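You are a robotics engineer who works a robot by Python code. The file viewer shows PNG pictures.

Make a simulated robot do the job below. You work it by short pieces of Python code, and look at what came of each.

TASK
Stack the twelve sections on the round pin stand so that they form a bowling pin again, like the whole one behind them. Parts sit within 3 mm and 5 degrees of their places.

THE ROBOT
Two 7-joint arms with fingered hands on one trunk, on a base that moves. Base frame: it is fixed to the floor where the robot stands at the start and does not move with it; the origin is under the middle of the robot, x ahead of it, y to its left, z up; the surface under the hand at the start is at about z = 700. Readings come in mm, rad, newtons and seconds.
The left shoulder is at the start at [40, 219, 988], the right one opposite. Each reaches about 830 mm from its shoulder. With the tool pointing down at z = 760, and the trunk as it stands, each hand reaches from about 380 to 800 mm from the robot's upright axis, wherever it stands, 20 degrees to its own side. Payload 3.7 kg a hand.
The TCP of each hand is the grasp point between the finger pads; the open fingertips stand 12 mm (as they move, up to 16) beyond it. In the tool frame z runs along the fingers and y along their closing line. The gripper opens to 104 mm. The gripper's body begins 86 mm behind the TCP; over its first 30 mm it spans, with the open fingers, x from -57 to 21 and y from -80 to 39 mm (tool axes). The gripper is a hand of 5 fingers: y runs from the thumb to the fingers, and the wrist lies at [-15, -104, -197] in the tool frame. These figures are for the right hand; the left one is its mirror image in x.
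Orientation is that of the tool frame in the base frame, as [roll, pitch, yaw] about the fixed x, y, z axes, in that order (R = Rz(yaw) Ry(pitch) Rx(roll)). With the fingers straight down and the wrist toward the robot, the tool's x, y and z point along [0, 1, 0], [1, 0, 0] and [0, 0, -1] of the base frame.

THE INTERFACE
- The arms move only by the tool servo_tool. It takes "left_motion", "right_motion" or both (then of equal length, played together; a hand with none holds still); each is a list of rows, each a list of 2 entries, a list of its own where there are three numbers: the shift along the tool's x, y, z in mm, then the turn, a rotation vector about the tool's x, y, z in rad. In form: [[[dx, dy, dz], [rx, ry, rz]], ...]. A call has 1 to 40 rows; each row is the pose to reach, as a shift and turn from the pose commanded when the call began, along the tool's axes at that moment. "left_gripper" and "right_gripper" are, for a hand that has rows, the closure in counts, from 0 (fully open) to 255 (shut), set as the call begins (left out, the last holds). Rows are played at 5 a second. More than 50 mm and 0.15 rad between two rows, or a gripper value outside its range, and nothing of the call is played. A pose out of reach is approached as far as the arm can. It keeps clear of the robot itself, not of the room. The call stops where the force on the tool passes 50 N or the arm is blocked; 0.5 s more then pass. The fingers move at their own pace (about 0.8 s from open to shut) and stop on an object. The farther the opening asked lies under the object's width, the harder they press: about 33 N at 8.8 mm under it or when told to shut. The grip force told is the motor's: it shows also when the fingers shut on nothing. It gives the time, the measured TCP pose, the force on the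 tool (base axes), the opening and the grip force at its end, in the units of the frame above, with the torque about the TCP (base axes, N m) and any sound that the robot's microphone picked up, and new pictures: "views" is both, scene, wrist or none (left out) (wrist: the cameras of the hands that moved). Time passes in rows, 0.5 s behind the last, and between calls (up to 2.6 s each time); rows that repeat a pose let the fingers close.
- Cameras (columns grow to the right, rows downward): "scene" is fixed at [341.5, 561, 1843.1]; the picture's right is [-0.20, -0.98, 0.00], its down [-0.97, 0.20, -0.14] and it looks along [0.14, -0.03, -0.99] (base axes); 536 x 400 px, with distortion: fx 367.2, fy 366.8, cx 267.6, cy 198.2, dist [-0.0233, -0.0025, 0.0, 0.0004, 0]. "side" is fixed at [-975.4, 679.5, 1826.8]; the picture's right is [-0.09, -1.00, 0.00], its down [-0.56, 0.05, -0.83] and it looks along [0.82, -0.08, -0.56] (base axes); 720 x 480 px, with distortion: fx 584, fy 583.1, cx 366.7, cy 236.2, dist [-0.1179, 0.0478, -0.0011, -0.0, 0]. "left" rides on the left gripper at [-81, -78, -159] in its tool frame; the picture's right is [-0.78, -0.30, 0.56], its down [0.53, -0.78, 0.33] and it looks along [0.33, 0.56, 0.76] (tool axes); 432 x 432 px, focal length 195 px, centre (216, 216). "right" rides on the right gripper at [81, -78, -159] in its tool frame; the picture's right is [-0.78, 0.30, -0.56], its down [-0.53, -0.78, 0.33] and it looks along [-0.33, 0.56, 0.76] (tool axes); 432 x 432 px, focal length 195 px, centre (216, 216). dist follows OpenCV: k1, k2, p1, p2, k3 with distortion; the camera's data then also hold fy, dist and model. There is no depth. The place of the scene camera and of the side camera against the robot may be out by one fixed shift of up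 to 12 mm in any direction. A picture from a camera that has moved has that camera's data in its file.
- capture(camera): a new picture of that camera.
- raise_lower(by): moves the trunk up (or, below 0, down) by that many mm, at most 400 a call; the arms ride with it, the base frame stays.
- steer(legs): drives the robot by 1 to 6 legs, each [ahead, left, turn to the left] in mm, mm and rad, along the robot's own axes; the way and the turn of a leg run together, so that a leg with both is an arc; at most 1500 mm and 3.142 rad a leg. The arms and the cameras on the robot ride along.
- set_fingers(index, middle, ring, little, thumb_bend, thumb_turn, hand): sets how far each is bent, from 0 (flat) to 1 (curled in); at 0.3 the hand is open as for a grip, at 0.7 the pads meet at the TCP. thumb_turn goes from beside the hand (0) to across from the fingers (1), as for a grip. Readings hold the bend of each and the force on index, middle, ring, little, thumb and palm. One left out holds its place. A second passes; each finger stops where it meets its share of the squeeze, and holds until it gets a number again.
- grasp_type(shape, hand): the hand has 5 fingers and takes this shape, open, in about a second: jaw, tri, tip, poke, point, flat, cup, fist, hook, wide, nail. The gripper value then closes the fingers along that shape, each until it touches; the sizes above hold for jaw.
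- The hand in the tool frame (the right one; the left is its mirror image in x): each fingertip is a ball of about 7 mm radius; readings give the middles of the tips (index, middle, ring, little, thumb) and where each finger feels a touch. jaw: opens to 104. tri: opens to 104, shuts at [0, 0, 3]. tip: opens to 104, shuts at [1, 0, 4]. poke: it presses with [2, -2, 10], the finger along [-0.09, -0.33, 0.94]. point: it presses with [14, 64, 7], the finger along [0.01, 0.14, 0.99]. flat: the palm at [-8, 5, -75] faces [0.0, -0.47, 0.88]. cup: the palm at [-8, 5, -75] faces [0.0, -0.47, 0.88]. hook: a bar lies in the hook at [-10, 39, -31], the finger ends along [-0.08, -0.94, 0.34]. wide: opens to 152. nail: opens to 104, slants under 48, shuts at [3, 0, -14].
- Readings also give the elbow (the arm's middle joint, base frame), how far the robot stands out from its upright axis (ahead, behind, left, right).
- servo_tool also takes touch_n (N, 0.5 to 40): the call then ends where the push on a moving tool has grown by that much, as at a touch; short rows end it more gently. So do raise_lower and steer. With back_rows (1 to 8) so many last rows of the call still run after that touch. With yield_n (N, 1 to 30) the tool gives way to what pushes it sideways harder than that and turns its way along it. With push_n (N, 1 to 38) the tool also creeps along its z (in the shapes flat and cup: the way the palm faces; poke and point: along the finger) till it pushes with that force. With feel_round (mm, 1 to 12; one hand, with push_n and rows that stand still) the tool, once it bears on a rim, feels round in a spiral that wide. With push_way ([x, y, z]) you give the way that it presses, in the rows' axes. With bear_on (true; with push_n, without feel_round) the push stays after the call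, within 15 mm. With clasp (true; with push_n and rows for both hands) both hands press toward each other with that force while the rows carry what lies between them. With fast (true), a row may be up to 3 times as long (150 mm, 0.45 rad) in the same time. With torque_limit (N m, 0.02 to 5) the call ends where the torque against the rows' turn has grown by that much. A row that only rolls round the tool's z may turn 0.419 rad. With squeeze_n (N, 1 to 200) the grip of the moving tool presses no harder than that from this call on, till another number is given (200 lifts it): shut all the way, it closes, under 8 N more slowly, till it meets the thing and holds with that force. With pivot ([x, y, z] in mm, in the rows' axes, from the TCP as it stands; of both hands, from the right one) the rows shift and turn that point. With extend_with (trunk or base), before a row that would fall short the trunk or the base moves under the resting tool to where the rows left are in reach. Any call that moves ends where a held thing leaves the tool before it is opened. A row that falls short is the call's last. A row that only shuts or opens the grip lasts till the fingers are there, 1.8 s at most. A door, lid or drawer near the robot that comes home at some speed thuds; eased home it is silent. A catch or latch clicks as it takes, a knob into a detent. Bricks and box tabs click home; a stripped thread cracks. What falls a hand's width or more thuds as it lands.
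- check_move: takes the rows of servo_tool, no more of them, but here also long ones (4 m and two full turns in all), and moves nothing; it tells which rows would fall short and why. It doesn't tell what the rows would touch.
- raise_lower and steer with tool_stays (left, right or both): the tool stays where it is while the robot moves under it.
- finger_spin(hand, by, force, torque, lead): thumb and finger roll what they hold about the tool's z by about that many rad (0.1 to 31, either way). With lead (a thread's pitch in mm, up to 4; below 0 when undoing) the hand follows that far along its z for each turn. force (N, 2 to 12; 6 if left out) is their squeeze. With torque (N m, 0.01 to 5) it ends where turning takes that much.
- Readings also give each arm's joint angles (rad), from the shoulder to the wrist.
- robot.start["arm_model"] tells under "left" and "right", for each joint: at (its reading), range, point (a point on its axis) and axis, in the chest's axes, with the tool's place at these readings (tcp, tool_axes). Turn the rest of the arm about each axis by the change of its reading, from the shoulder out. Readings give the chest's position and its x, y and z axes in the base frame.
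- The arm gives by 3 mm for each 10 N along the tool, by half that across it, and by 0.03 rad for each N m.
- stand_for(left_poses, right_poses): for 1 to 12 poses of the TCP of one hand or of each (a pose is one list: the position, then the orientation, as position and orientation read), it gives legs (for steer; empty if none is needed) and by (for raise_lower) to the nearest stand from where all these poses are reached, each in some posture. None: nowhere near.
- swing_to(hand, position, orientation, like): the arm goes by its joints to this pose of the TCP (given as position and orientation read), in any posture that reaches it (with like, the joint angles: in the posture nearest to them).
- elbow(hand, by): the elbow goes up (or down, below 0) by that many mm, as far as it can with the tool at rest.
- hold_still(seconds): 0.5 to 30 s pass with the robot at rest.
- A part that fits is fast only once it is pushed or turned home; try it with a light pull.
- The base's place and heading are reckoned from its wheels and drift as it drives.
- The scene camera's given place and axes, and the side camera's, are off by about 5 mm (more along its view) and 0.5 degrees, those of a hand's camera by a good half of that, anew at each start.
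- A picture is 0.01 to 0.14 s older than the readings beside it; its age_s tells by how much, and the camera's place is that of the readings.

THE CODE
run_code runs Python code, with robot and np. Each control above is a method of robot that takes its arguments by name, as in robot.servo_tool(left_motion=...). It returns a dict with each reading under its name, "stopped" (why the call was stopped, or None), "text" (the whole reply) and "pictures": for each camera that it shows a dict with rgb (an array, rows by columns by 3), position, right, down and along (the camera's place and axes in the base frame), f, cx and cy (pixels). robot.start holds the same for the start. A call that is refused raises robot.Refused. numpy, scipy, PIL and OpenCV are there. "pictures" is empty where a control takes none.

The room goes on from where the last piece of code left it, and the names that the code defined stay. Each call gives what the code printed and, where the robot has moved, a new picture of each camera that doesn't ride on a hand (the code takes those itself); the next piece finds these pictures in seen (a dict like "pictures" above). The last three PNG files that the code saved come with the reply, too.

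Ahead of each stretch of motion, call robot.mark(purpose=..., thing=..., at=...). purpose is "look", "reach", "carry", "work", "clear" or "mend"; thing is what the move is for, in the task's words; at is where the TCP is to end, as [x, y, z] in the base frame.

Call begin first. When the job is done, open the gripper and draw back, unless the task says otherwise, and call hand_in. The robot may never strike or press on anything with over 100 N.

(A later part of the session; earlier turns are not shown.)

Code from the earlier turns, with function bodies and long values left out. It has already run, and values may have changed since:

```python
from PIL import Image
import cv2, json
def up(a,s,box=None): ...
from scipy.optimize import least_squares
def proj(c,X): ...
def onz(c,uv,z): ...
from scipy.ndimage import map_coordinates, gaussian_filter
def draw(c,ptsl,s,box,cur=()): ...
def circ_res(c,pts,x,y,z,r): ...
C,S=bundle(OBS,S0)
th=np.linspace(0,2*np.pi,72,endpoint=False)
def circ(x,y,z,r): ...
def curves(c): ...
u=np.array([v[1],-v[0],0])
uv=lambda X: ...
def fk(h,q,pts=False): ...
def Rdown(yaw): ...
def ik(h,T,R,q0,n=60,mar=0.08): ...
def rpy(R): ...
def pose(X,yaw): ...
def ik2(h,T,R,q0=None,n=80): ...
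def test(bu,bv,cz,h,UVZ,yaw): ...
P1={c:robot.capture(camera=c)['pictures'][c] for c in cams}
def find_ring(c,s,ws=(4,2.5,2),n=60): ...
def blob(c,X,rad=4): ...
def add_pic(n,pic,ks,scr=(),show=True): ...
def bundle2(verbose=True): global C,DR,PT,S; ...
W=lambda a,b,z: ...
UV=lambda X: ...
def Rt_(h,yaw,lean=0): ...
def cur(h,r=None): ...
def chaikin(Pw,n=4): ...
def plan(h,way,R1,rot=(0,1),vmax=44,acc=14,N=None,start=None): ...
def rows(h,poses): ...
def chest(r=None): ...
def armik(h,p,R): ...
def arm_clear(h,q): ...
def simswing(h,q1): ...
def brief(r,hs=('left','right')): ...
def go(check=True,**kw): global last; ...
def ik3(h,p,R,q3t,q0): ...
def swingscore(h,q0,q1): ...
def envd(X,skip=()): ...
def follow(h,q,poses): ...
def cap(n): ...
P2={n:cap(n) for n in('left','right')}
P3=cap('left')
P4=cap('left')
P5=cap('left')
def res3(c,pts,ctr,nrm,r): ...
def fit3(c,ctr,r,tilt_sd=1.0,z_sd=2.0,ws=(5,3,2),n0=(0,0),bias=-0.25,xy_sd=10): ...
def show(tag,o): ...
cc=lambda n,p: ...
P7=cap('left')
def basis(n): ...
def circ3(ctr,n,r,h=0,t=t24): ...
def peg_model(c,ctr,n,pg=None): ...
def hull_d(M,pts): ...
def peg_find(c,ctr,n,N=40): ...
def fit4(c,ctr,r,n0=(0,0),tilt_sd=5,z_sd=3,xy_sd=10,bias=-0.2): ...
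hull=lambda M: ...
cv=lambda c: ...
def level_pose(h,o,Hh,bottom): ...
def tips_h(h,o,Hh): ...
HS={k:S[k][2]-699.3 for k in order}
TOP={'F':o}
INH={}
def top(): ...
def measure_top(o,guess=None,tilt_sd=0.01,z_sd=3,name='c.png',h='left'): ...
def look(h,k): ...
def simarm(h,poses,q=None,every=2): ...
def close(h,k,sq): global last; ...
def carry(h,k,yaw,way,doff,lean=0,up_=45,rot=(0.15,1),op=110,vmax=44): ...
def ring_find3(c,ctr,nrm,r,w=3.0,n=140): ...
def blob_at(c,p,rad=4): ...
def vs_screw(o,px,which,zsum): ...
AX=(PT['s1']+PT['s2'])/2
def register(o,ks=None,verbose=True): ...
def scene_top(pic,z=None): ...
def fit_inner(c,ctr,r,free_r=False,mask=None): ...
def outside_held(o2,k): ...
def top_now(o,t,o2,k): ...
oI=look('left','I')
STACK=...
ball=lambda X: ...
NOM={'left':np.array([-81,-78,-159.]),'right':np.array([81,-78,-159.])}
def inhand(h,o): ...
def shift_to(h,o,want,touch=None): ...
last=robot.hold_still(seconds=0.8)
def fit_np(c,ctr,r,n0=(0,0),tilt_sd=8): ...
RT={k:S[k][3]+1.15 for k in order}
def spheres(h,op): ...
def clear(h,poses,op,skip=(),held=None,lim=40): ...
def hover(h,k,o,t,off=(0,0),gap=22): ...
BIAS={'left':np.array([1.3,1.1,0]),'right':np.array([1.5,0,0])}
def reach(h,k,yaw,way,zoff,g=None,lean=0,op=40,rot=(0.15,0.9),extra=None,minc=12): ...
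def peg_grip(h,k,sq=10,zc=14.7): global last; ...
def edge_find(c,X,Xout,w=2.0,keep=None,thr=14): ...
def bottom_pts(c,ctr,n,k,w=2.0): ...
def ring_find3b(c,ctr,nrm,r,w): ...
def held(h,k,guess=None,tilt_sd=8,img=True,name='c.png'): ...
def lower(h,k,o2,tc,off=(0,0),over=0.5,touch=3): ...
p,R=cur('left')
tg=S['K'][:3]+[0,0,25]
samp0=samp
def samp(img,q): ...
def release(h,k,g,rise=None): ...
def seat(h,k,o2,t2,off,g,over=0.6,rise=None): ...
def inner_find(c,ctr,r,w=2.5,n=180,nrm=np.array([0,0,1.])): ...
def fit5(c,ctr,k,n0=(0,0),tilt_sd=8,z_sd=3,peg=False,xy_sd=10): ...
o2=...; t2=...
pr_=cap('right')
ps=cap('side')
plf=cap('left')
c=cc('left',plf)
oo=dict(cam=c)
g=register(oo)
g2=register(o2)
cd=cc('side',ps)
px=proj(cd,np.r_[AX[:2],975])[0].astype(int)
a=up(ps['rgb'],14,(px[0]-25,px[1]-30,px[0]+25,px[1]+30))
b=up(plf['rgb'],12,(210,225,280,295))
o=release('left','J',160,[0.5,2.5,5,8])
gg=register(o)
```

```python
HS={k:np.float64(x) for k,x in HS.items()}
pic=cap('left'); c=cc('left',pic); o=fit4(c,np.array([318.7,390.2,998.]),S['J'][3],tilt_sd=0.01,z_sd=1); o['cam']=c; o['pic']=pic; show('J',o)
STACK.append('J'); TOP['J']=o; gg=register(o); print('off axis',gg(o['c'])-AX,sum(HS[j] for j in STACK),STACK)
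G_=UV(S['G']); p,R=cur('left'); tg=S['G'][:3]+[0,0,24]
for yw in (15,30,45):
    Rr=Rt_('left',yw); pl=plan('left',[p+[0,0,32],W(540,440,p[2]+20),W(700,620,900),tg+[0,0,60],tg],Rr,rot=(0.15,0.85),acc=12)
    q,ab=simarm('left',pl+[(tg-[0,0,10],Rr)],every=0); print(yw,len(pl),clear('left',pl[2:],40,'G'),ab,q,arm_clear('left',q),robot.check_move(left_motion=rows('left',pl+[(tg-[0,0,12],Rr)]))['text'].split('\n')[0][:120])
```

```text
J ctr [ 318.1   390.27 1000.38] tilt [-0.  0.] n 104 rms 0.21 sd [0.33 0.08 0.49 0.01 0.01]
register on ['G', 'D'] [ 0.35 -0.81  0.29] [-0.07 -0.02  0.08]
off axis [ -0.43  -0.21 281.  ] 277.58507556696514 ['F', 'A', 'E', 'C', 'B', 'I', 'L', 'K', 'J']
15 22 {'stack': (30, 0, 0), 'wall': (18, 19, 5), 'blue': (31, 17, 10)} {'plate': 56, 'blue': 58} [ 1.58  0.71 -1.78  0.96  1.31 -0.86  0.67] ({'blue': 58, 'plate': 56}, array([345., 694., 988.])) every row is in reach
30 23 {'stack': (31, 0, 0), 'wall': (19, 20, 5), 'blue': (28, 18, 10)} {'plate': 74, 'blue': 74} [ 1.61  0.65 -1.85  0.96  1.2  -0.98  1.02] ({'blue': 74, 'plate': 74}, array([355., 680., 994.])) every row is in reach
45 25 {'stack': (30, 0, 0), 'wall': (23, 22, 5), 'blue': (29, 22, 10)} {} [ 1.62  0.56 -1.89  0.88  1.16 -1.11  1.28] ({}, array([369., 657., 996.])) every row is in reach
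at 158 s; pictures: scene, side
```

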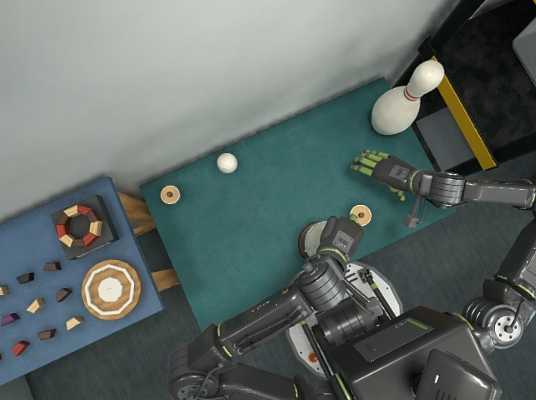

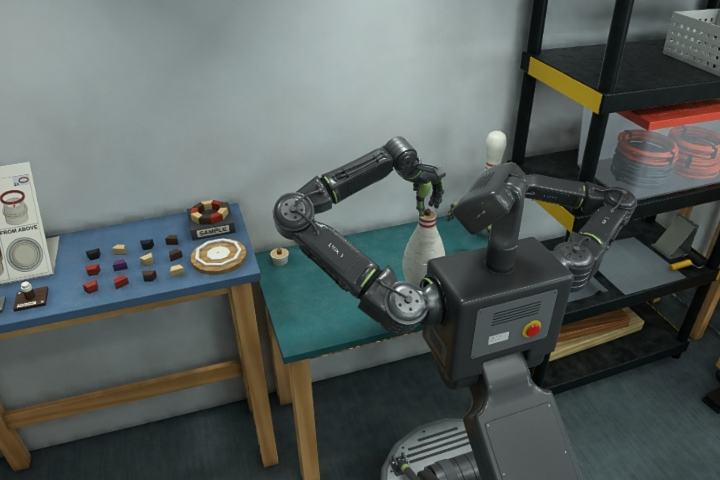

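```python
TOP['J']['c']=np.array([319.3,390.2,998.3])
reach('left','G',20,lambda p,t:[p+[0,0,32],W(540,440,p[2]+20),W(700,620,900),t+[0,0,60]],24,rot=(0.15,0.85))
o=peg_grip('left','G',sq=9,zc=14.9)
SIDE9=cap('side'); SCENE9=cap('scene')
```

```text
22 {'stack': (32, 0, 0), 'wall': (16, 17, 5), 'blue': (29, 17, 10)} {'blue': 67, 'plate': 65} [ 1.61  0.69 -1.8   0.96  1.27 -0.91  0.78]
t 163.1 stopped None chest [-18.8, 287.2, 989.1]
left uvz [737.8 661.5 754.3] F [-0.1, 0.5, 0.5] M [0.01, 0.02, 0.01] open 38.9 gripF 0.1 [0.1, 0.1, 0.0, 0.1, 0.1, 0.0] 
   q [1.604, 0.689, -1.789, 0.962, 1.258, -0.918, 0.782] elb [347. 694. 993.]
  > left joints allow a turn about the tool's z of: [0.873, -0.873]
G ctr [554.55 814.04 729.73] tilt [0.25 0.11] n 192 rms 0.16 sd [0.08 0.16 0.3  0.3  0.22]
   bottom pts 41 0.17 peg 40 in hand [-1.72 -2.27 23.91] tilt in hand [0.19 0.36] bottom [554.41 813.98 698.37]
t 164.2 stopped None chest [-18.8, 287.2, 989.1]
left uvz [738.  659.2 746.1] F [0.0, -0.3, 0.0] M [0.01, -0.01, 0.01] open 30.0 gripF 0.1 [0.0, 0.0, 0.1, 0.0, 0.0, 0.0] 
   q [1.588, 0.689, -1.789, 0.969, 1.244, -0.906, 0.799] elb [348. 692. 990.]
  > left joints allow a turn about the tool's z of: [0.873, -0.873]
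G ctr [554.74 814.14 730.14] tilt [0.53 0.18] n 145 rms 0.15 sd [0.1  0.2  0.37 0.42 0.23]
   bottom pts 43 0.19 peg 0 in hand [-0.27 -0.24 15.51] tilt in hand [0.08 0.64] bottom [554.45 814.04 698.78]
t 167.1 stopped None chest [-18.7, 287.2, 989.1]
left uvz [738.3 658.6 746.5] F [0.0, 0.5, -0.3] M [0.0, 0.01, -0.01] open 6.2 gripF 6.4 [4.5, 4.0, 0.0, 0.0, 6.8, 0.0] 
   q [1.59, 0.688, -1.789, 0.967, 1.244, -0.908, 0.799] elb [349. 690. 991.]
  > left joints allow a turn about the tool's z of: [0.873, -0.873]
t 167.7 stopped None chest [-18.7, 287.2, 989.0]
left uvz [736.9 658.6 746.1] F [1.2, -0.5, 0.2] M [-0.01, -0.02, 0.03] open 6.2 gripF 6.0 [4.6, 3.9, 0.1, 0.1, 6.7, 0.0] 
   q [1.59, 0.688, -1.789, 0.967, 1.244, -0.908, 0.799] elb [349. 690. 991.]
[[-10.4, 9.1, 4.0], [7.6, 9.1, 3.9], [25.2, -4.9, -65.7], [37.8, -5.1, -70.2], [0.2, -14.0, 3.3]]
G ctr [553.43 813.15 731.56] tilt [ 2.07 -0.27] n 139 rms 0.15 sd [0.08 0.21 0.43 0.37 0.23]
   bottom pts 43 0.21 peg 0 in hand [ 0.22 -0.77 14.58] tilt in hand [-1.15  1.66] bottom [552.29 813.3  700.23]
at 168 s; pictures: scene, side, b.png, c.png
```

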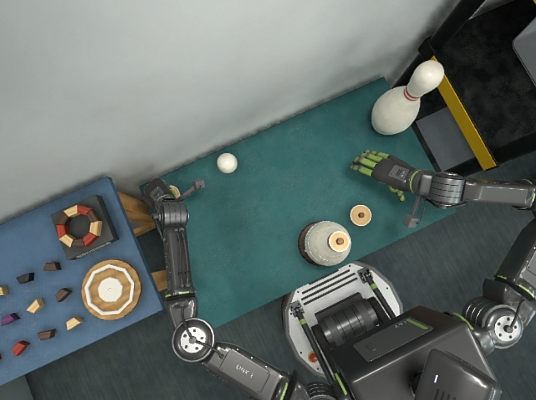

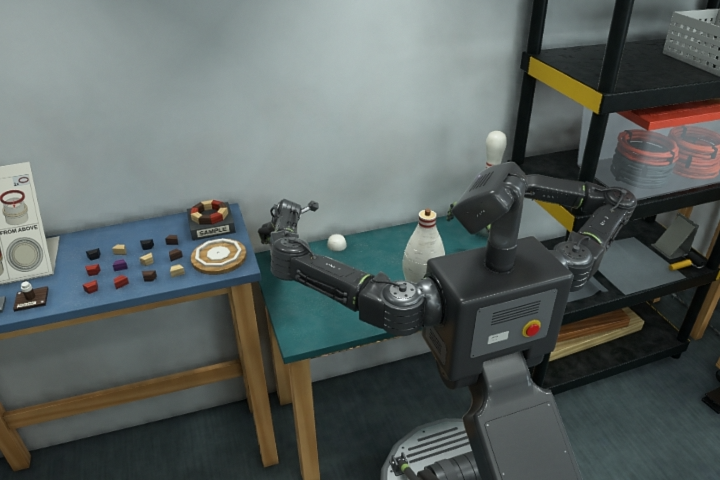

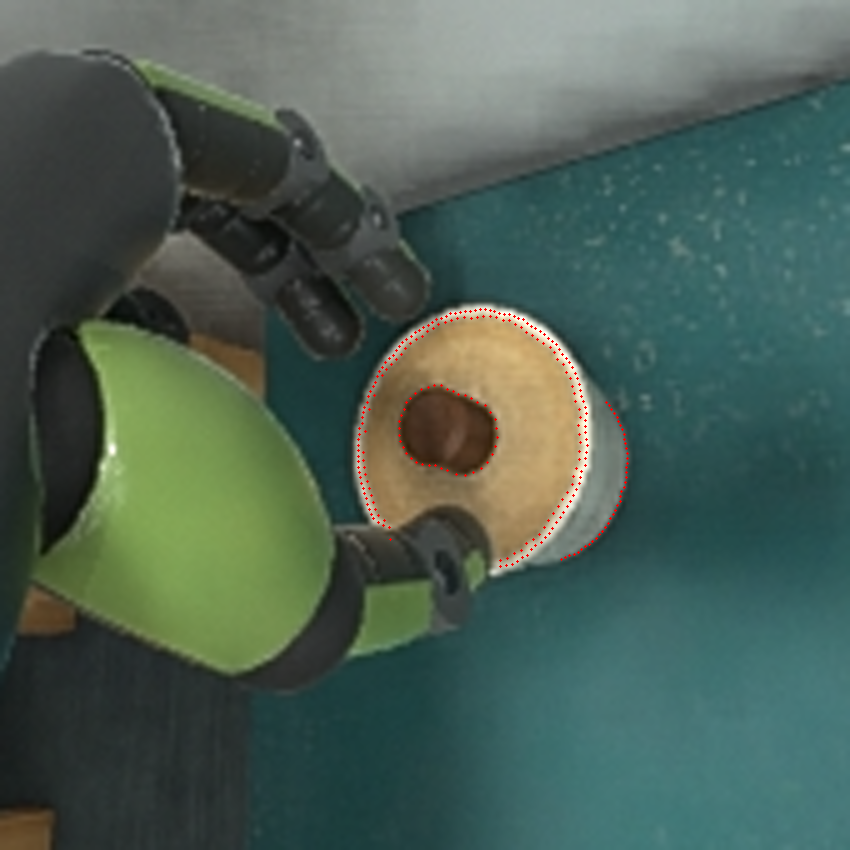

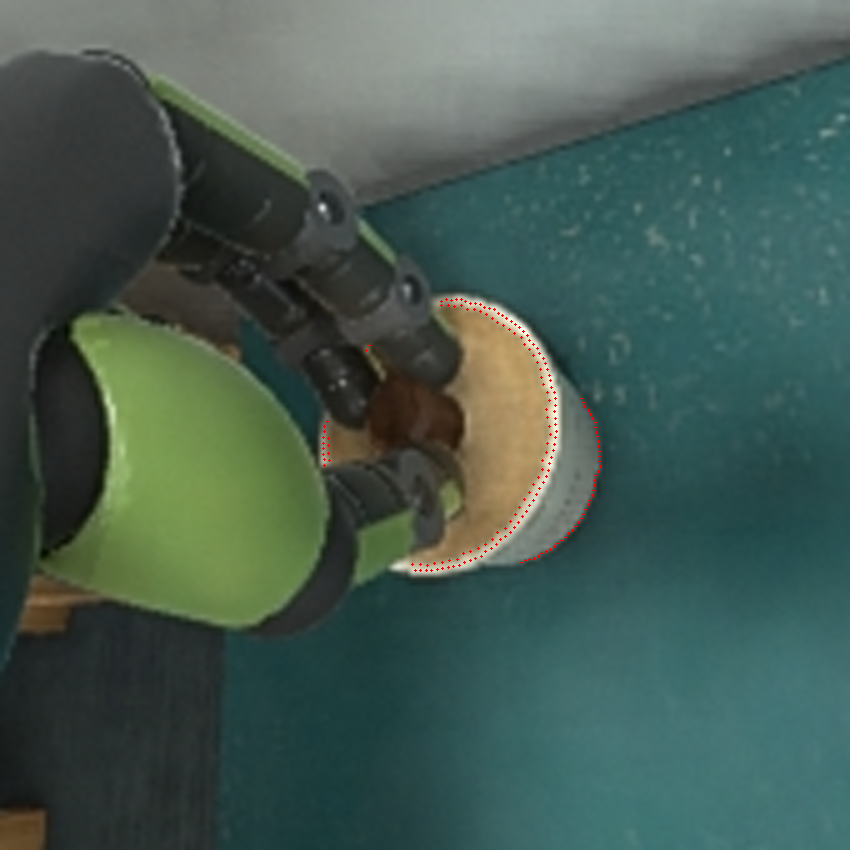

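```python
cd=cc('side',SIDE9); cs=cc('scene',SCENE9)
for z in (996,999):
    f=fit3(cs,np.r_[AX[:2],z],S['J'][3],0.01,0.01,ws=(2,1.5),bias=-0.37); f2=fit3(cd,np.r_[AX[:2],z],S['J'][3],0.01,0.01,ws=(2,1.5),bias=-0.42)
    print(z,'scene',f['c'][:2]-AX[:2],'side',None if f2 is None else (f2['c'][:2]-AX[:2],len(f2['pts'])))
zz=718.5+np.cumsum([HS[j] for j in STACK]); px=proj(cd,np.r_[AX[:2],930])[0].astype(int); box=(px[0]-35,px[1]-42,px[0]+35,px[1]+42)
a=draw(cd,[],12,box,[proj(cd,circ(*AX[:2],z,RT[k])) for k,z in zip(STACK,zz)]); b=up(SIDE9['rgb'],12,box)
Image.fromarray(np.hstack([a,b])).save('b.png')
```

```text
996 scene [-0.07 -1.51] side (array([ 6.44, -1.29]), 22)
999 scene [-0.01 -0.95] side (array([ 1.69, -0.3 ]), 24)
at 168 s; pictures: b.png
```

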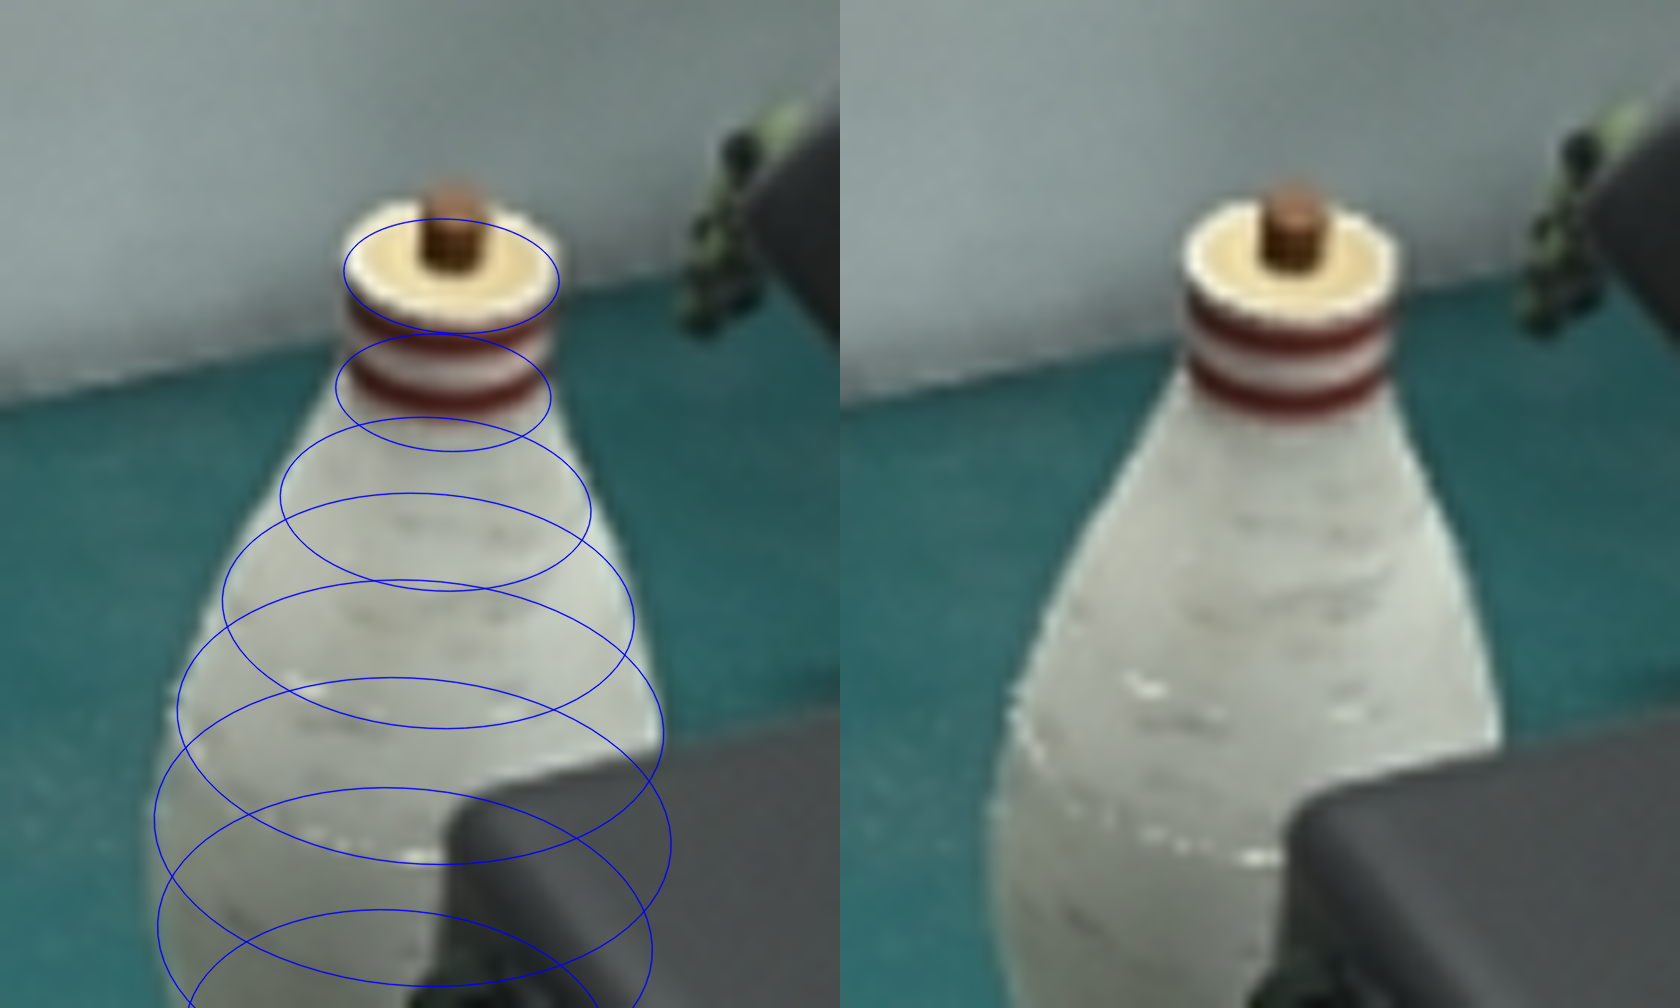

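```python
TOP['J']['c']=np.array([319.0,390.0,1000.0]); HS['G']=np.float64(31.6); HS['D']=np.float64(31.2)
o,t=carry('left','G',-55,lambda p,s:[np.r_[p[:2]-8*u[:2],p[2]+130],W(600,500,s[2]-30),W(510,400,s[2]+4)],(45,22),op=20,vmax=38,up_=40,rot=(0.25,1))
g=register(o)
if g: print('top off axis',g(t['c'])-AX)
if np.abs(o['tilt']).max()<7 and t['rms']<0.35: o2,t2=hover('left','G',o,t,off=(0,0.3))
```

```text
23 {'wall': (27, 0, 5), 'blue': (30, 0, 10), 'stack': (26, 20, 'held')} {'blue': 66, 'plate': 63}
t 173.3 stopped None chest [-18.5, 286.8, 987.2]
left uvz [ 453.7  326.3 1088. ] F [0.9, 0.2, 0.4] M [-0.01, -0.01, -0.01] open 4.9 gripF 9.1 [5.3, 4.3, 0.0, 0.1, 8.4, 0.0] 
   q [2.161, 0.585, -1.335, 1.672, 1.979, -1.407, 0.302] elb [ 318.  663. 1145.]
  > left joints allow a turn about the tool's z of: [1.571, -2.618]
[[-10.5, 7.8, 5.4], [9.0, 8.8, 4.2], [25.2, -4.9, -65.7], [37.8, -5.1, -70.2], [0.8, -13.1, 3.3]]
G ctr [ 358.32  424.26 1072.37] tilt [ 0.6  -1.88] n 119 rms 0.17 sd [0.26 0.07 0.57 0.22 0.37]
   bottom pts 44 0.09 peg 0 in hand [ 1.3  -0.5  15.18] tilt in hand [-1.3   1.95] bottom [ 357.98  425.3  1040.79]
top J ctr [319.39 390.92 999.56] tilt [0. 0.] n 29 rms 0.1 sd [0.56 0.15 1.51 0.01 0.01]
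   peg 40 0.12 vs stored [ 0.39  0.92 -0.44]
register on ['D'] [ 0.49 -1.62 -0.55] [-0.09 -0.04  0.04]
top off axis [  0.46  -0.42 281.04]
t 174.9 stopped None chest [-18.7, 286.7, 987.6]
left uvz [ 406.   304.3 1067.8] F [1.3, 1.0, -0.5] M [0.04, -0.01, 0.03] open 5.2 gripF 9.0 [5.8, 5.0, 0.0, 0.0, 9.4, 0.0] 
   q [2.182, 0.611, -1.333, 1.873, 1.972, -1.314, 0.483] elb [ 310.  672. 1146.]
  > left joints allow a turn about the tool's z of: [1.92, -2.793]
G ctr [ 318.5   391.23 1053.09] tilt [0.37 1.44] n 111 rms 0.12 sd [0.31 0.07 0.67 0.24 0.42]
   bottom pts 43 0.19 peg 0 in hand [ 0.67 -0.9  14.7 ] tilt in hand [-0.05  1.2 ] bottom [ 318.29  390.43 1021.5 ]
Traceback (most recent call last):
  File "code77", line 6, in <module>
    if np.abs(o['tilt']).max()<7 and t['rms']<0.35: o2,t2=hover('left','G',o,t,off=(0,0.3))
                                                          ~~~~~^^^^^^^^^^^^^^^^^^^^^^^^^^^^
  File "code59", line 6, in hover
    o2=held(h,k,img=False); return o2,top_now(o,t,o2,k)
                                      ~~~~~~~^^^^^^^^^^
  File "code51", line 26, in top_now
    kk=STACK[-1]; ri=fit_inner(o['cam'],t['c'],S[kk][3]-1.1,True,outside_held(o,k))['r']
                     ~~~~~~~~~~~~~~~~~~~~~~~~~~~~~~~~~~~~~~~~~~~~~~~~~~~~~~~~~~~~~~^^^^^
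TypeError: 'NoneType' object is not subscriptable
at 175 s; pictures: scene, side, b.png
```

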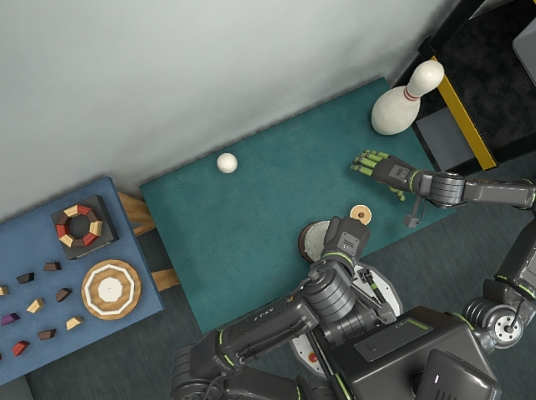

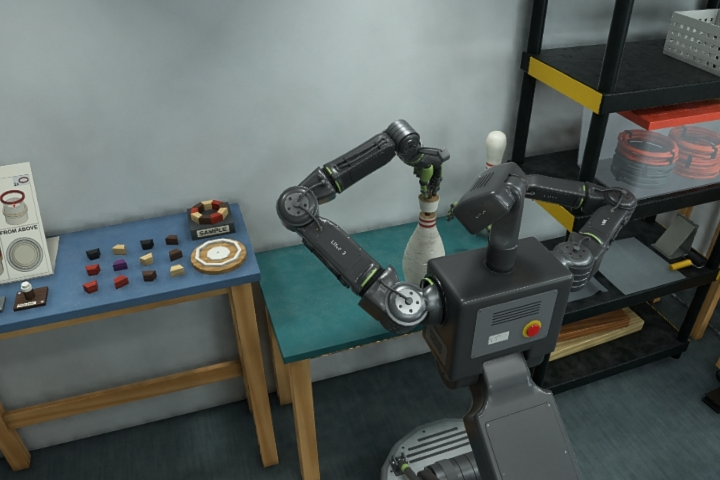

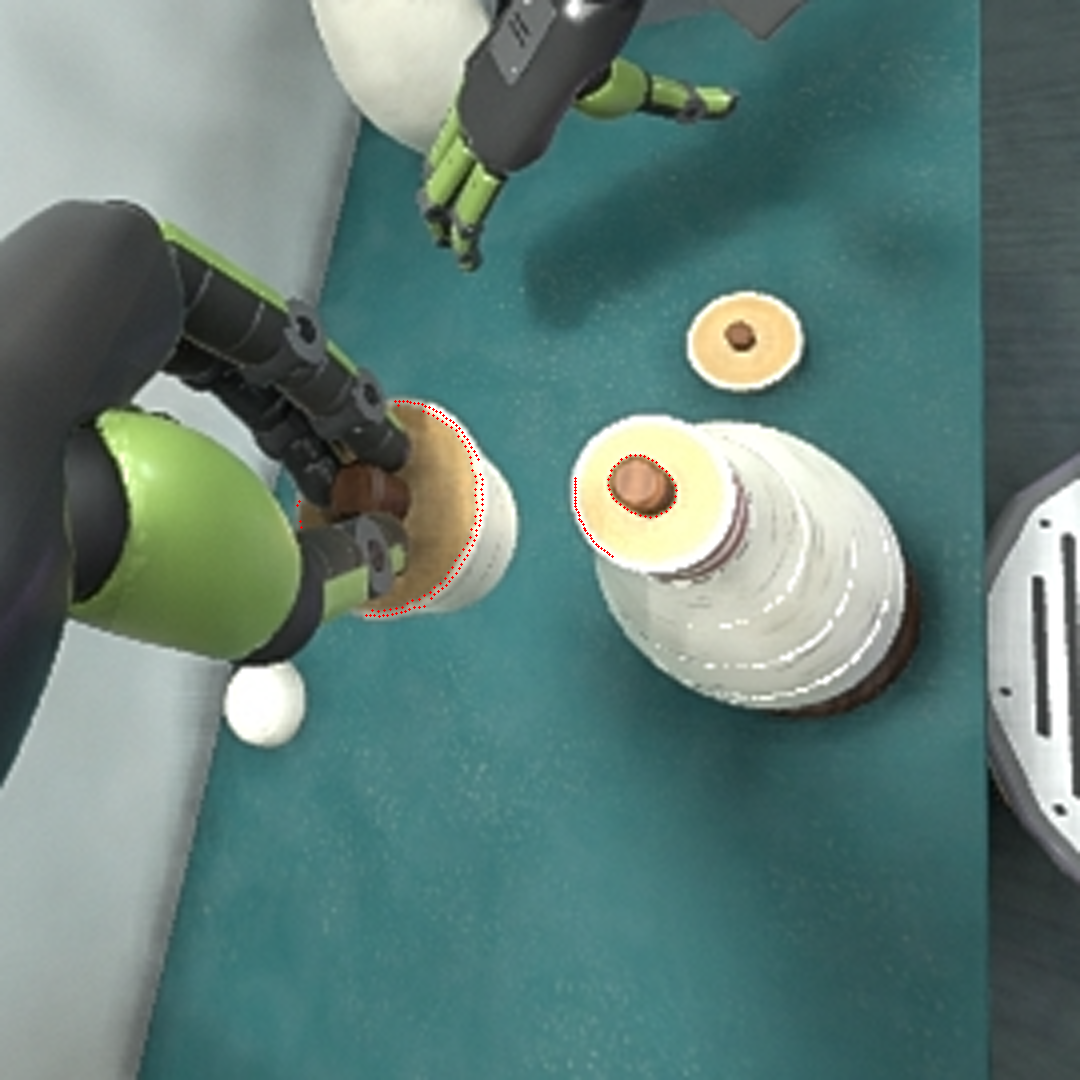

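```python
def top_now(o,t,o2,k):
    kk=STACK[-1]; ri=S[kk][3]-1.75
    g1=register(o,verbose=False); g2=register(o2,verbose=False); est=t['c']
    if g1 and g2:
        Xw=g1(t['c']); est=Xw.copy()
        for _ in range(3): est=est+Xw-g2(est)
        print('top by landmarks',est,' held bottom - top',o2['b']-est)
    f=fit_inner(o2['cam'],est,ri,False,outside_held(o2,k))
    if f: print('top by tan edge',f['c'],len(f['pts']),round(f['rms'],2),' held bottom - top',o2['b']-f['c'])
    ctr=est if not f or len(f['pts'])<15 else (est+f['c'])/2 if (g1 and g2) else f['c']
    pc=proj(o2['cam'],o2['b'])[0].astype(int); box=(pc[0]-55,pc[1]-55,pc[0]+55,pc[1]+55)
    Image.fromarray(draw(o2['cam'],[o2['pts'],o2['bp']]+([f['pts']] if f else []),9,box,[proj(o2['cam'],circ(*ctr,RT[kk]))])).save('c.png')
    return dict(c=ctr)
o2=held('left','G',img=False); t2=top_now(o,t,o2,'G')
```

```text
G ctr [ 318.52  391.22 1053.05] tilt [0.38 1.42] n 111 rms 0.12 sd [0.3  0.07 0.67 0.24 0.41]
   bottom pts 43 0.14 peg 0 in hand [ 0.68 -0.88 14.74] tilt in hand [-0.05  1.22] bottom [ 318.31  390.44 1021.46]
top by landmarks [319.49 391.3  999.31]  held bottom - top [-1.18 -0.86 22.15]
top by tan edge [319.7  391.39 999.31] 48 0.15  held bottom - top [-1.4  -0.95 22.15]
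at 175 s; pictures: c.png
```

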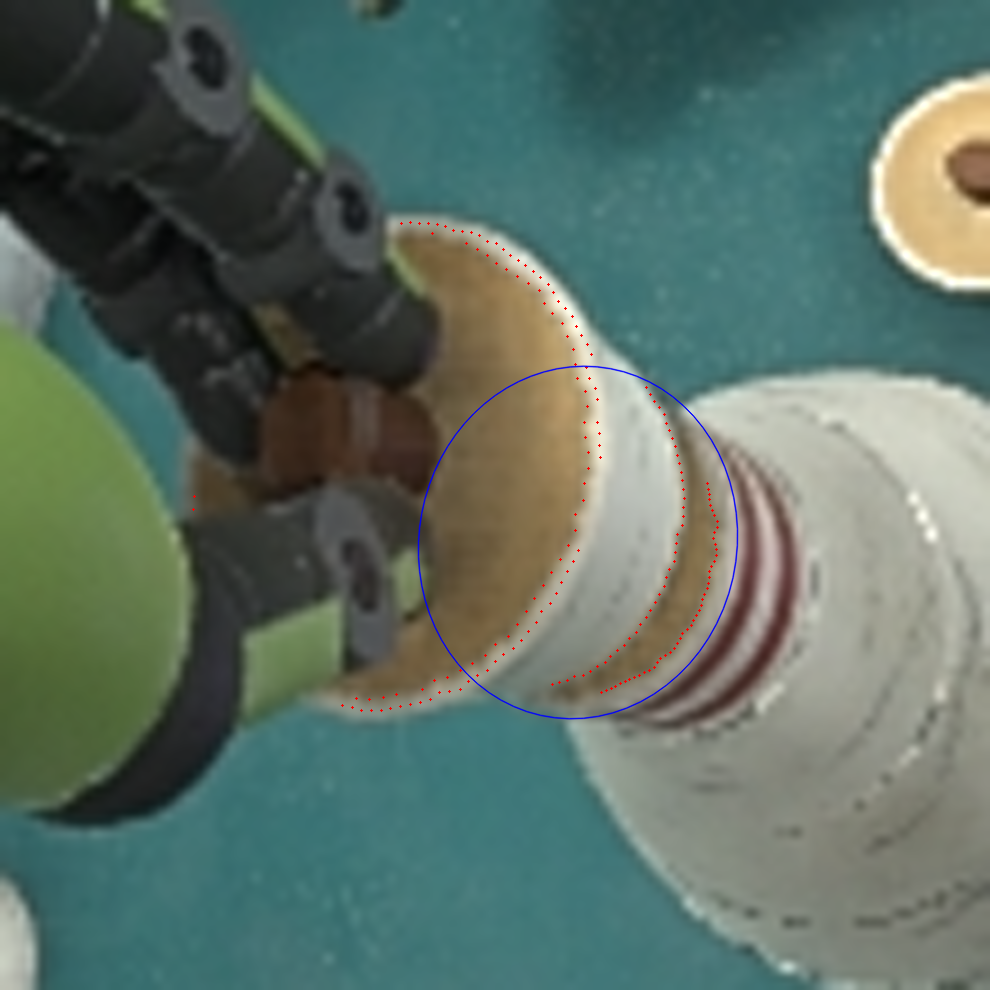

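```python
def lower(h,k,o2,tc,off=(0,0),over=0.5,touch=3):
    p,R=cur(h); dp=p-(o2['pic']['position']-R@NOM[h]); oo=dict(o2); oo['c']=o2['c']+dp
    gap=o2['b'][2]-tc[2]; hv,Rv=level_pose(h,oo,HS[k],np.array([tc[0]+off[0],tc[1]+off[1],o2['b'][2]])+dp)
    D=gap+over; dz=[1,3.5]+list(np.linspace(6.5,D-3.5,4))+[D-1.5,D]
    z0=last[h+'_position'][2]
    go(**{h:[(hv-[0,0,d],Rv) for d in dz]},touch_n=touch); print('asked',round(D,1),'went',round(z0-last[h+'_position'][2],1))
    pic=cap(h); p,R=cur(h); z2=(pic['position']-R@NOM[h])[2]; print('by camera pose',round(z0-dp[2]-z2,1))
    pc=proj(o2['cam'],o2['b'])[0].astype(int); ps=cap('side'); px=proj(cc('side',ps),tc+[0,0,15])[0].astype(int)
    Image.fromarray(np.hstack([up(pic['rgb'],7,(pc[0]-55,pc[1]-55,pc[0]+55,pc[1]+55)),up(ps['rgb'],14,(px[0]-25,px[1]-27,px[0]+25,px[1]+28))])).save('b.png')
    return pic
o=seat('left','G',o2,t2,(-0.1,0.3),160,over=-0.3,rise=[0.5,2.5,5,8])
```

```text
t 176.8 stopped None chest [-18.7, 286.8, 987.6]
left uvz [ 409.   303.3 1044.8] F [-0.4, -0.1, -0.8] M [0.02, 0.0, -0.02] open 5.2 gripF 9.0 [7.1, 5.3, 0.0, 0.1, 8.9, 0.0] 
   q [2.155, 0.618, -1.354, 1.93, 1.922, -1.292, 0.506] elb [ 314.  675. 1142.]
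  > left joints allow a turn about the tool's z of: [2.094, -2.967]
asked 21.9 went 23.0
by camera pose 23.0
t 178.8 stopped None chest [-18.7, 286.7, 987.6]
left uvz [ 407.7  303.6 1053.2] F [1.0, -0.1, 0.3] M [0.0, -0.02, -0.02] open 39.5 gripF 0.0 [0.0, 0.0, 0.0, 0.0, 0.0, 0.1] 
   q [2.168, 0.611, -1.344, 1.908, 1.936, -1.309, 0.497] elb [ 313.  670. 1145.]
  > left joints allow a turn about the tool's z of: [2.094, -2.793]
[[-8.7, 25.9, 4.1], [8.7, 26.7, 3.8], [24.4, -6.6, -54.9], [35.8, -8.1, -61.4], [0.3, -28.1, 3.1]]
placed G ctr [ 320.63  390.83 1030.9 ] tilt [0.07 0.15] n 95 rms 0.2 sd [0.43 0.08 0.67 0.5  0.41]
on top: delta [ 1.03 -0.51 31.59] H 31.6
register on ['D'] [ 1.33 -0.62 -1.26] [-0.04 -0.09  0.02]
placed, off axis [  0.21   0.37 311.92] expected z 309.2
at 179 s; pictures: scene, side, b.png, c.png
```

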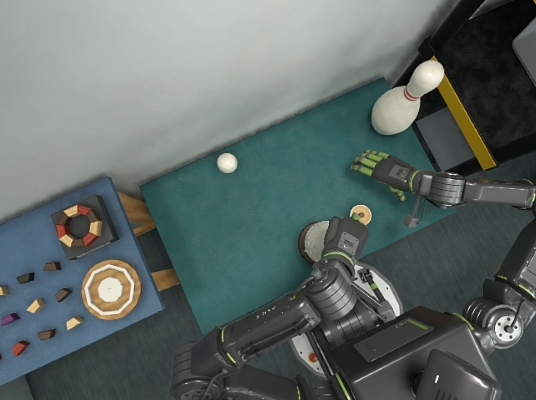

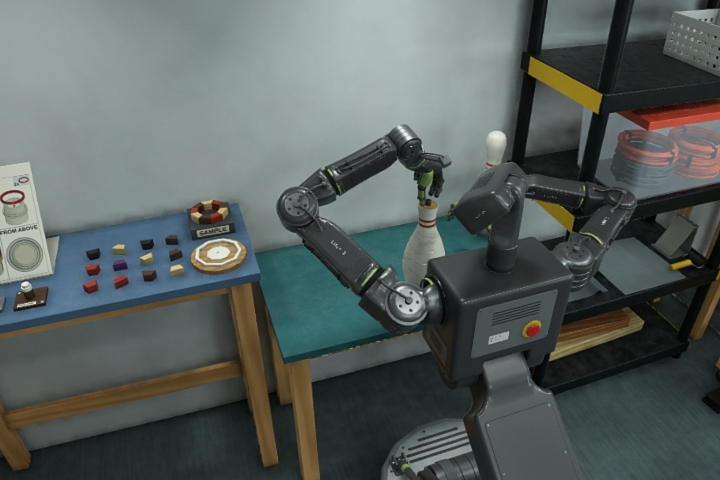

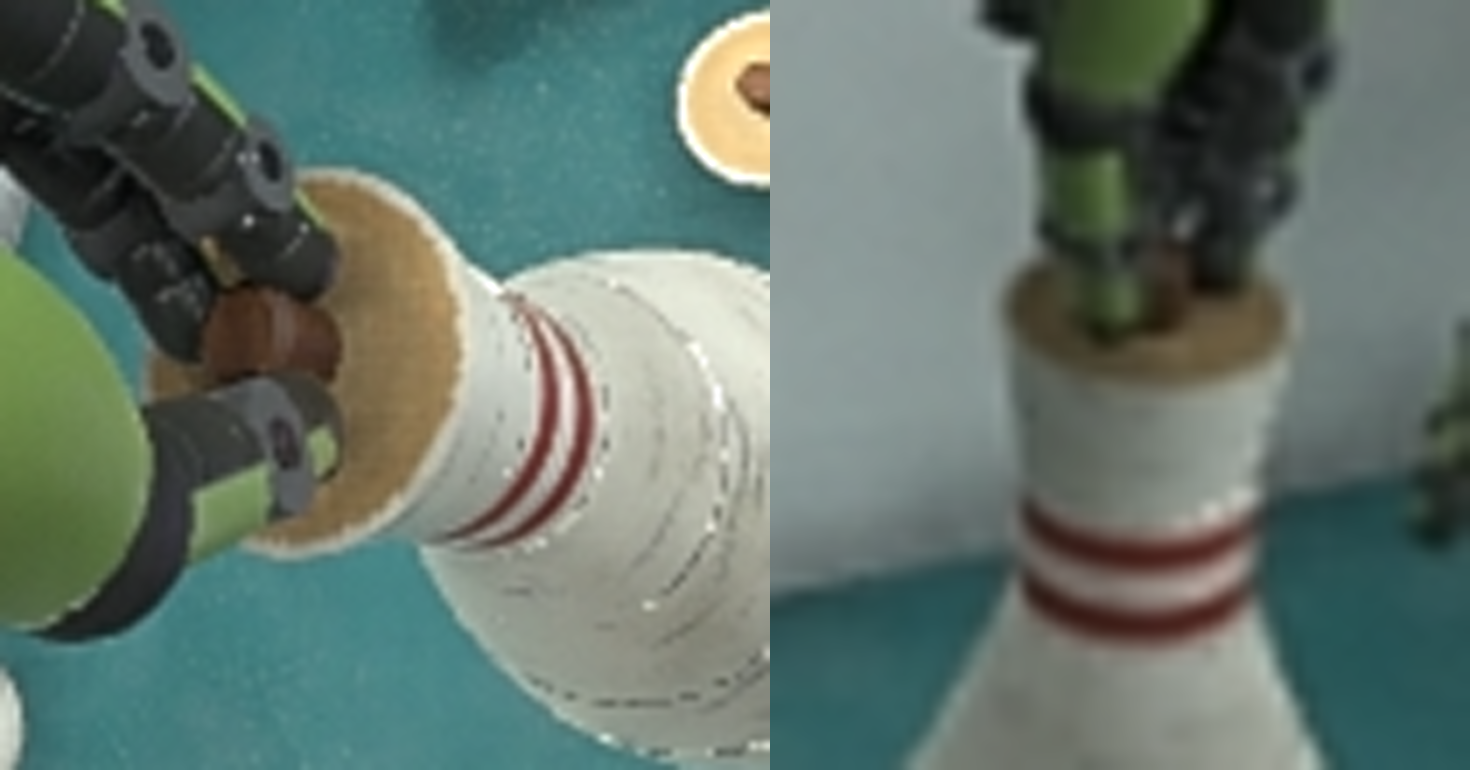

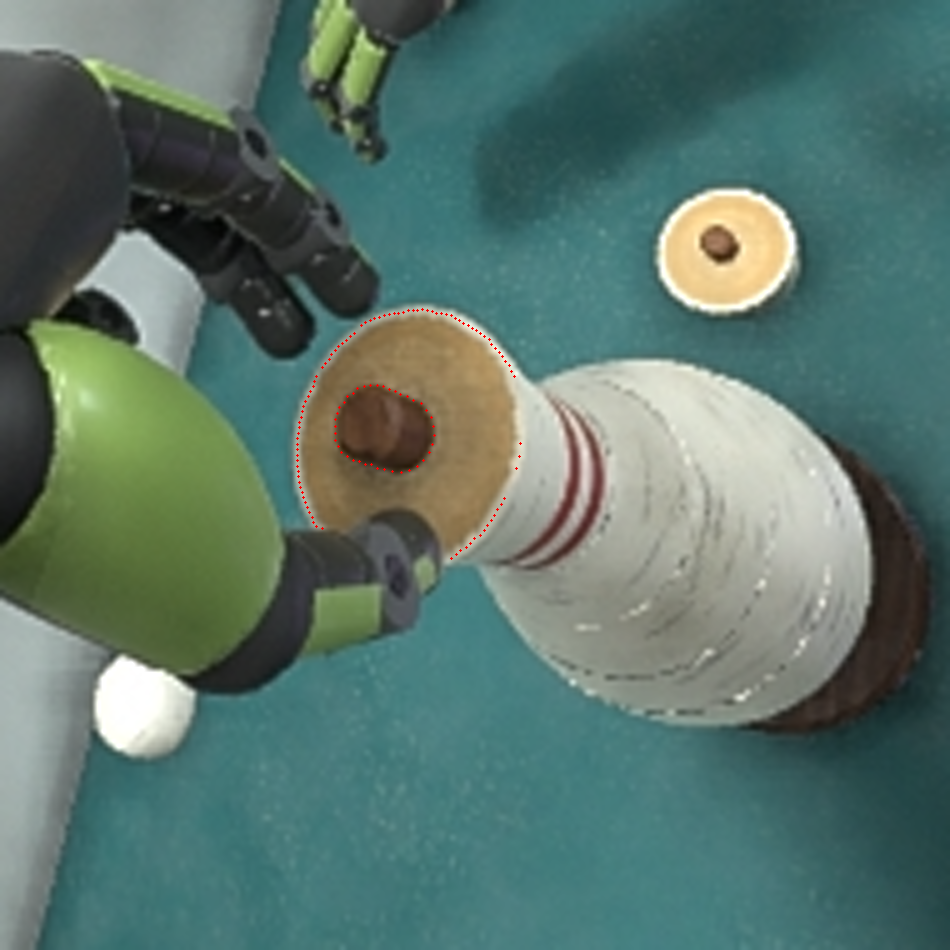

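```python
DOME=np.array([32.8,7.0,32.5])   # widest radius, its height, height above that
def dome_pts(b,n,dm=None):
    Rr,zc,hc=DOME if dm is None else dm
    L=[circ3(b,n,Rr*np.sqrt(1-(zc/ (1.6*hc))**2),0,th)]+[circ3(b,n,Rr*np.cos(a),zc+hc*np.sin(a),th) for a in np.linspace(0,1.5,16)]
    return np.vstack(L)
def sil_find(c,M,w=3,N=90):
    hl=cv2.convexHull(M.astype(np.float32))[:,0].astype(float); m_=hl.mean(0); out=[]
    t=np.arange(-w-2,w+2.01,0.1)
    for a in np.linspace(0,2*np.pi,N,endpoint=False):
        d=np.array([np.cos(a),np.sin(a)]); p=M[np.argmax(M@d)]; q=p+np.outer(t,d)
        if q.min()<1 or q.max()>430: continue
        s=samp0(c['rgb'],q); b=gaussian_filter(0.5*(s[:,0]+s[:,2]),2); g=-np.gradient(b); j=20+np.argmax(g[20:-20])
        if j<=20 or j>=len(t)-21: continue
        inn,ou=s[j-15],s[j+15]
        teal=ou[1]>1.25*ou[0]; tan=ou[0]>1.08*ou[1] and ou[1]>1.12*ou[2]
        if not(teal or tan) or inn[0]<0.85*inn[1] or inn[2]<0.78*inn[0] or b[j-15]<95 or b[j-15]-b[j+15]<20: continue
        seg=b[j-15:j+16]-(b[j-15]+b[j+15])/2; ix=np.nonzero(seg[:-1]*seg[1:]<=0)[0]
        if len(ix): out.append(p+d*(t[j-15+ix[0]]+0.1*seg[ix[0]]/(seg[ix[0]]-seg[ix[0]+1]+1e-9)))
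    return np.array(out).reshape(-1,2)
Z=np.array([0,0,1.]); views=[]
for n,pic,ks in(('left',P4,'FI'),('left',P5,'F'),('left',P2['left'],'FEI'),('left',oI['pic'],'IJG'),('right',P1['right'],'FE'),('left',P3,'EFB'),('left',P7,'DLE')):
    c=cc(n,pic); d=np.mean([fit3(c,S[k][:3],S[k][3],0.01,0.01,bias=-0.2)['c']-S[k][:3] for k in ks],0); c=dict(c); c['position']=c['position']-d; views.append(c)
x=np.r_[S['H'][:2],DOME]
for w in (4,2):
    ob=[sil_find(c,proj(c,dome_pts(np.r_[x[:2],699.],Z,x[2:])),w) for c in views]
    s=least_squares(lambda y:np.concatenate([hull_d(proj(c,dome_pts(np.r_[y[:2],699.],Z,y[2:])),p_)+0.1 for c,p_ in zip(views,ob) if len(p_)]),x,loss='soft_l1',f_scale=.3); x=s.x
    print(x,[len(p_) for p_ in ob],s.fun.std())
DOME=x[2:].copy(); S['H']=np.r_[x[:2],699+DOME[1]+DOME[2],DOME[0]]; H_=UV(S['H']); print(H_)
Image.fromarray(np.hstack([draw(c,[p_],6,tuple(np.r_[pc-45,pc+45]),[hull(proj(c,dome_pts(np.r_[x[:2],699.],Z)))]) for c,p_ in list(zip(views,ob))[:4:1] for pc in [np.clip(proj(c,np.r_[x[:2],715])[0].astype(int),45,387)]][::1][1:])).save('b.png')
print('table back edge',[UV(q_) for q_ in onz(views[1],np.array([[560,517],[800,566],[1070,623]])/2.5-.3,699)])
p,R=cur('left')
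for yw,ln in ((60,10),(65,12),(70,14),(65,16)):
    Rr=Rt_('left',yw,ln); tg=np.r_[S['H'][:2],716]+BIAS['left']
    pl=plan('left',[p+[0,0,32],W(560,420,p[2]+20),W(H_[0]-30,H_[1],900),tg+[0,0,75]-12*u],Rr,rot=(0.12,0.9),acc=12)
    q,ab=simarm('left',pl+[(tg,Rr)],every=0); print(yw,ln,len(pl),clear('left',pl[2:]+[(tg,Rr)],84,'H'),ab,q,robot.check_move(left_motion=rows('left',pl+[(tg,Rr)]))['text'].split('\n')[0][:120])
```

```text
[624.07 624.84  32.24   2.08  44.18] [76, 56, 72, 70, 74, 81, 0] 0.25559461118371596
[623.9  624.78  32.19   3.11  42.62] [90, 90, 67, 68, 70, 79, 0] 0.24871249132102585
[759.33 458.96 744.73]
table back edge [array([808.45, 589.34, 699.  ]), array([809.95, 479.79, 699.  ]), array([810.37, 406.88, 699.  ])]
60 10 24 {'wall': (3, 22, 5), 'table': (3, 22, 1)} {} [ 1.55  0.11 -1.94  0.67  1.16 -1.24  1.83] every row is in reach
65 12 25 {'wall': (8, 23, 5), 'table': (3, 23, 1)} {} [ 1.54  0.09 -1.94  0.66  1.15 -1.27  1.93] every row is in reach
70 14 25 {'wall': (11, 23, 17), 'table': (3, 23, 1)} {} [ 1.53  0.08 -1.94  0.63  1.14 -1.29  2.02] every row is in reach
65 16 25 {'wall': (10, 23, 0), 'table': (3, 23, 1)} {} [ 1.55  0.16 -1.93  0.79  1.09 -1.24  2.04] every row is in reach
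at 179 s; pictures: scene, side, b.png
```

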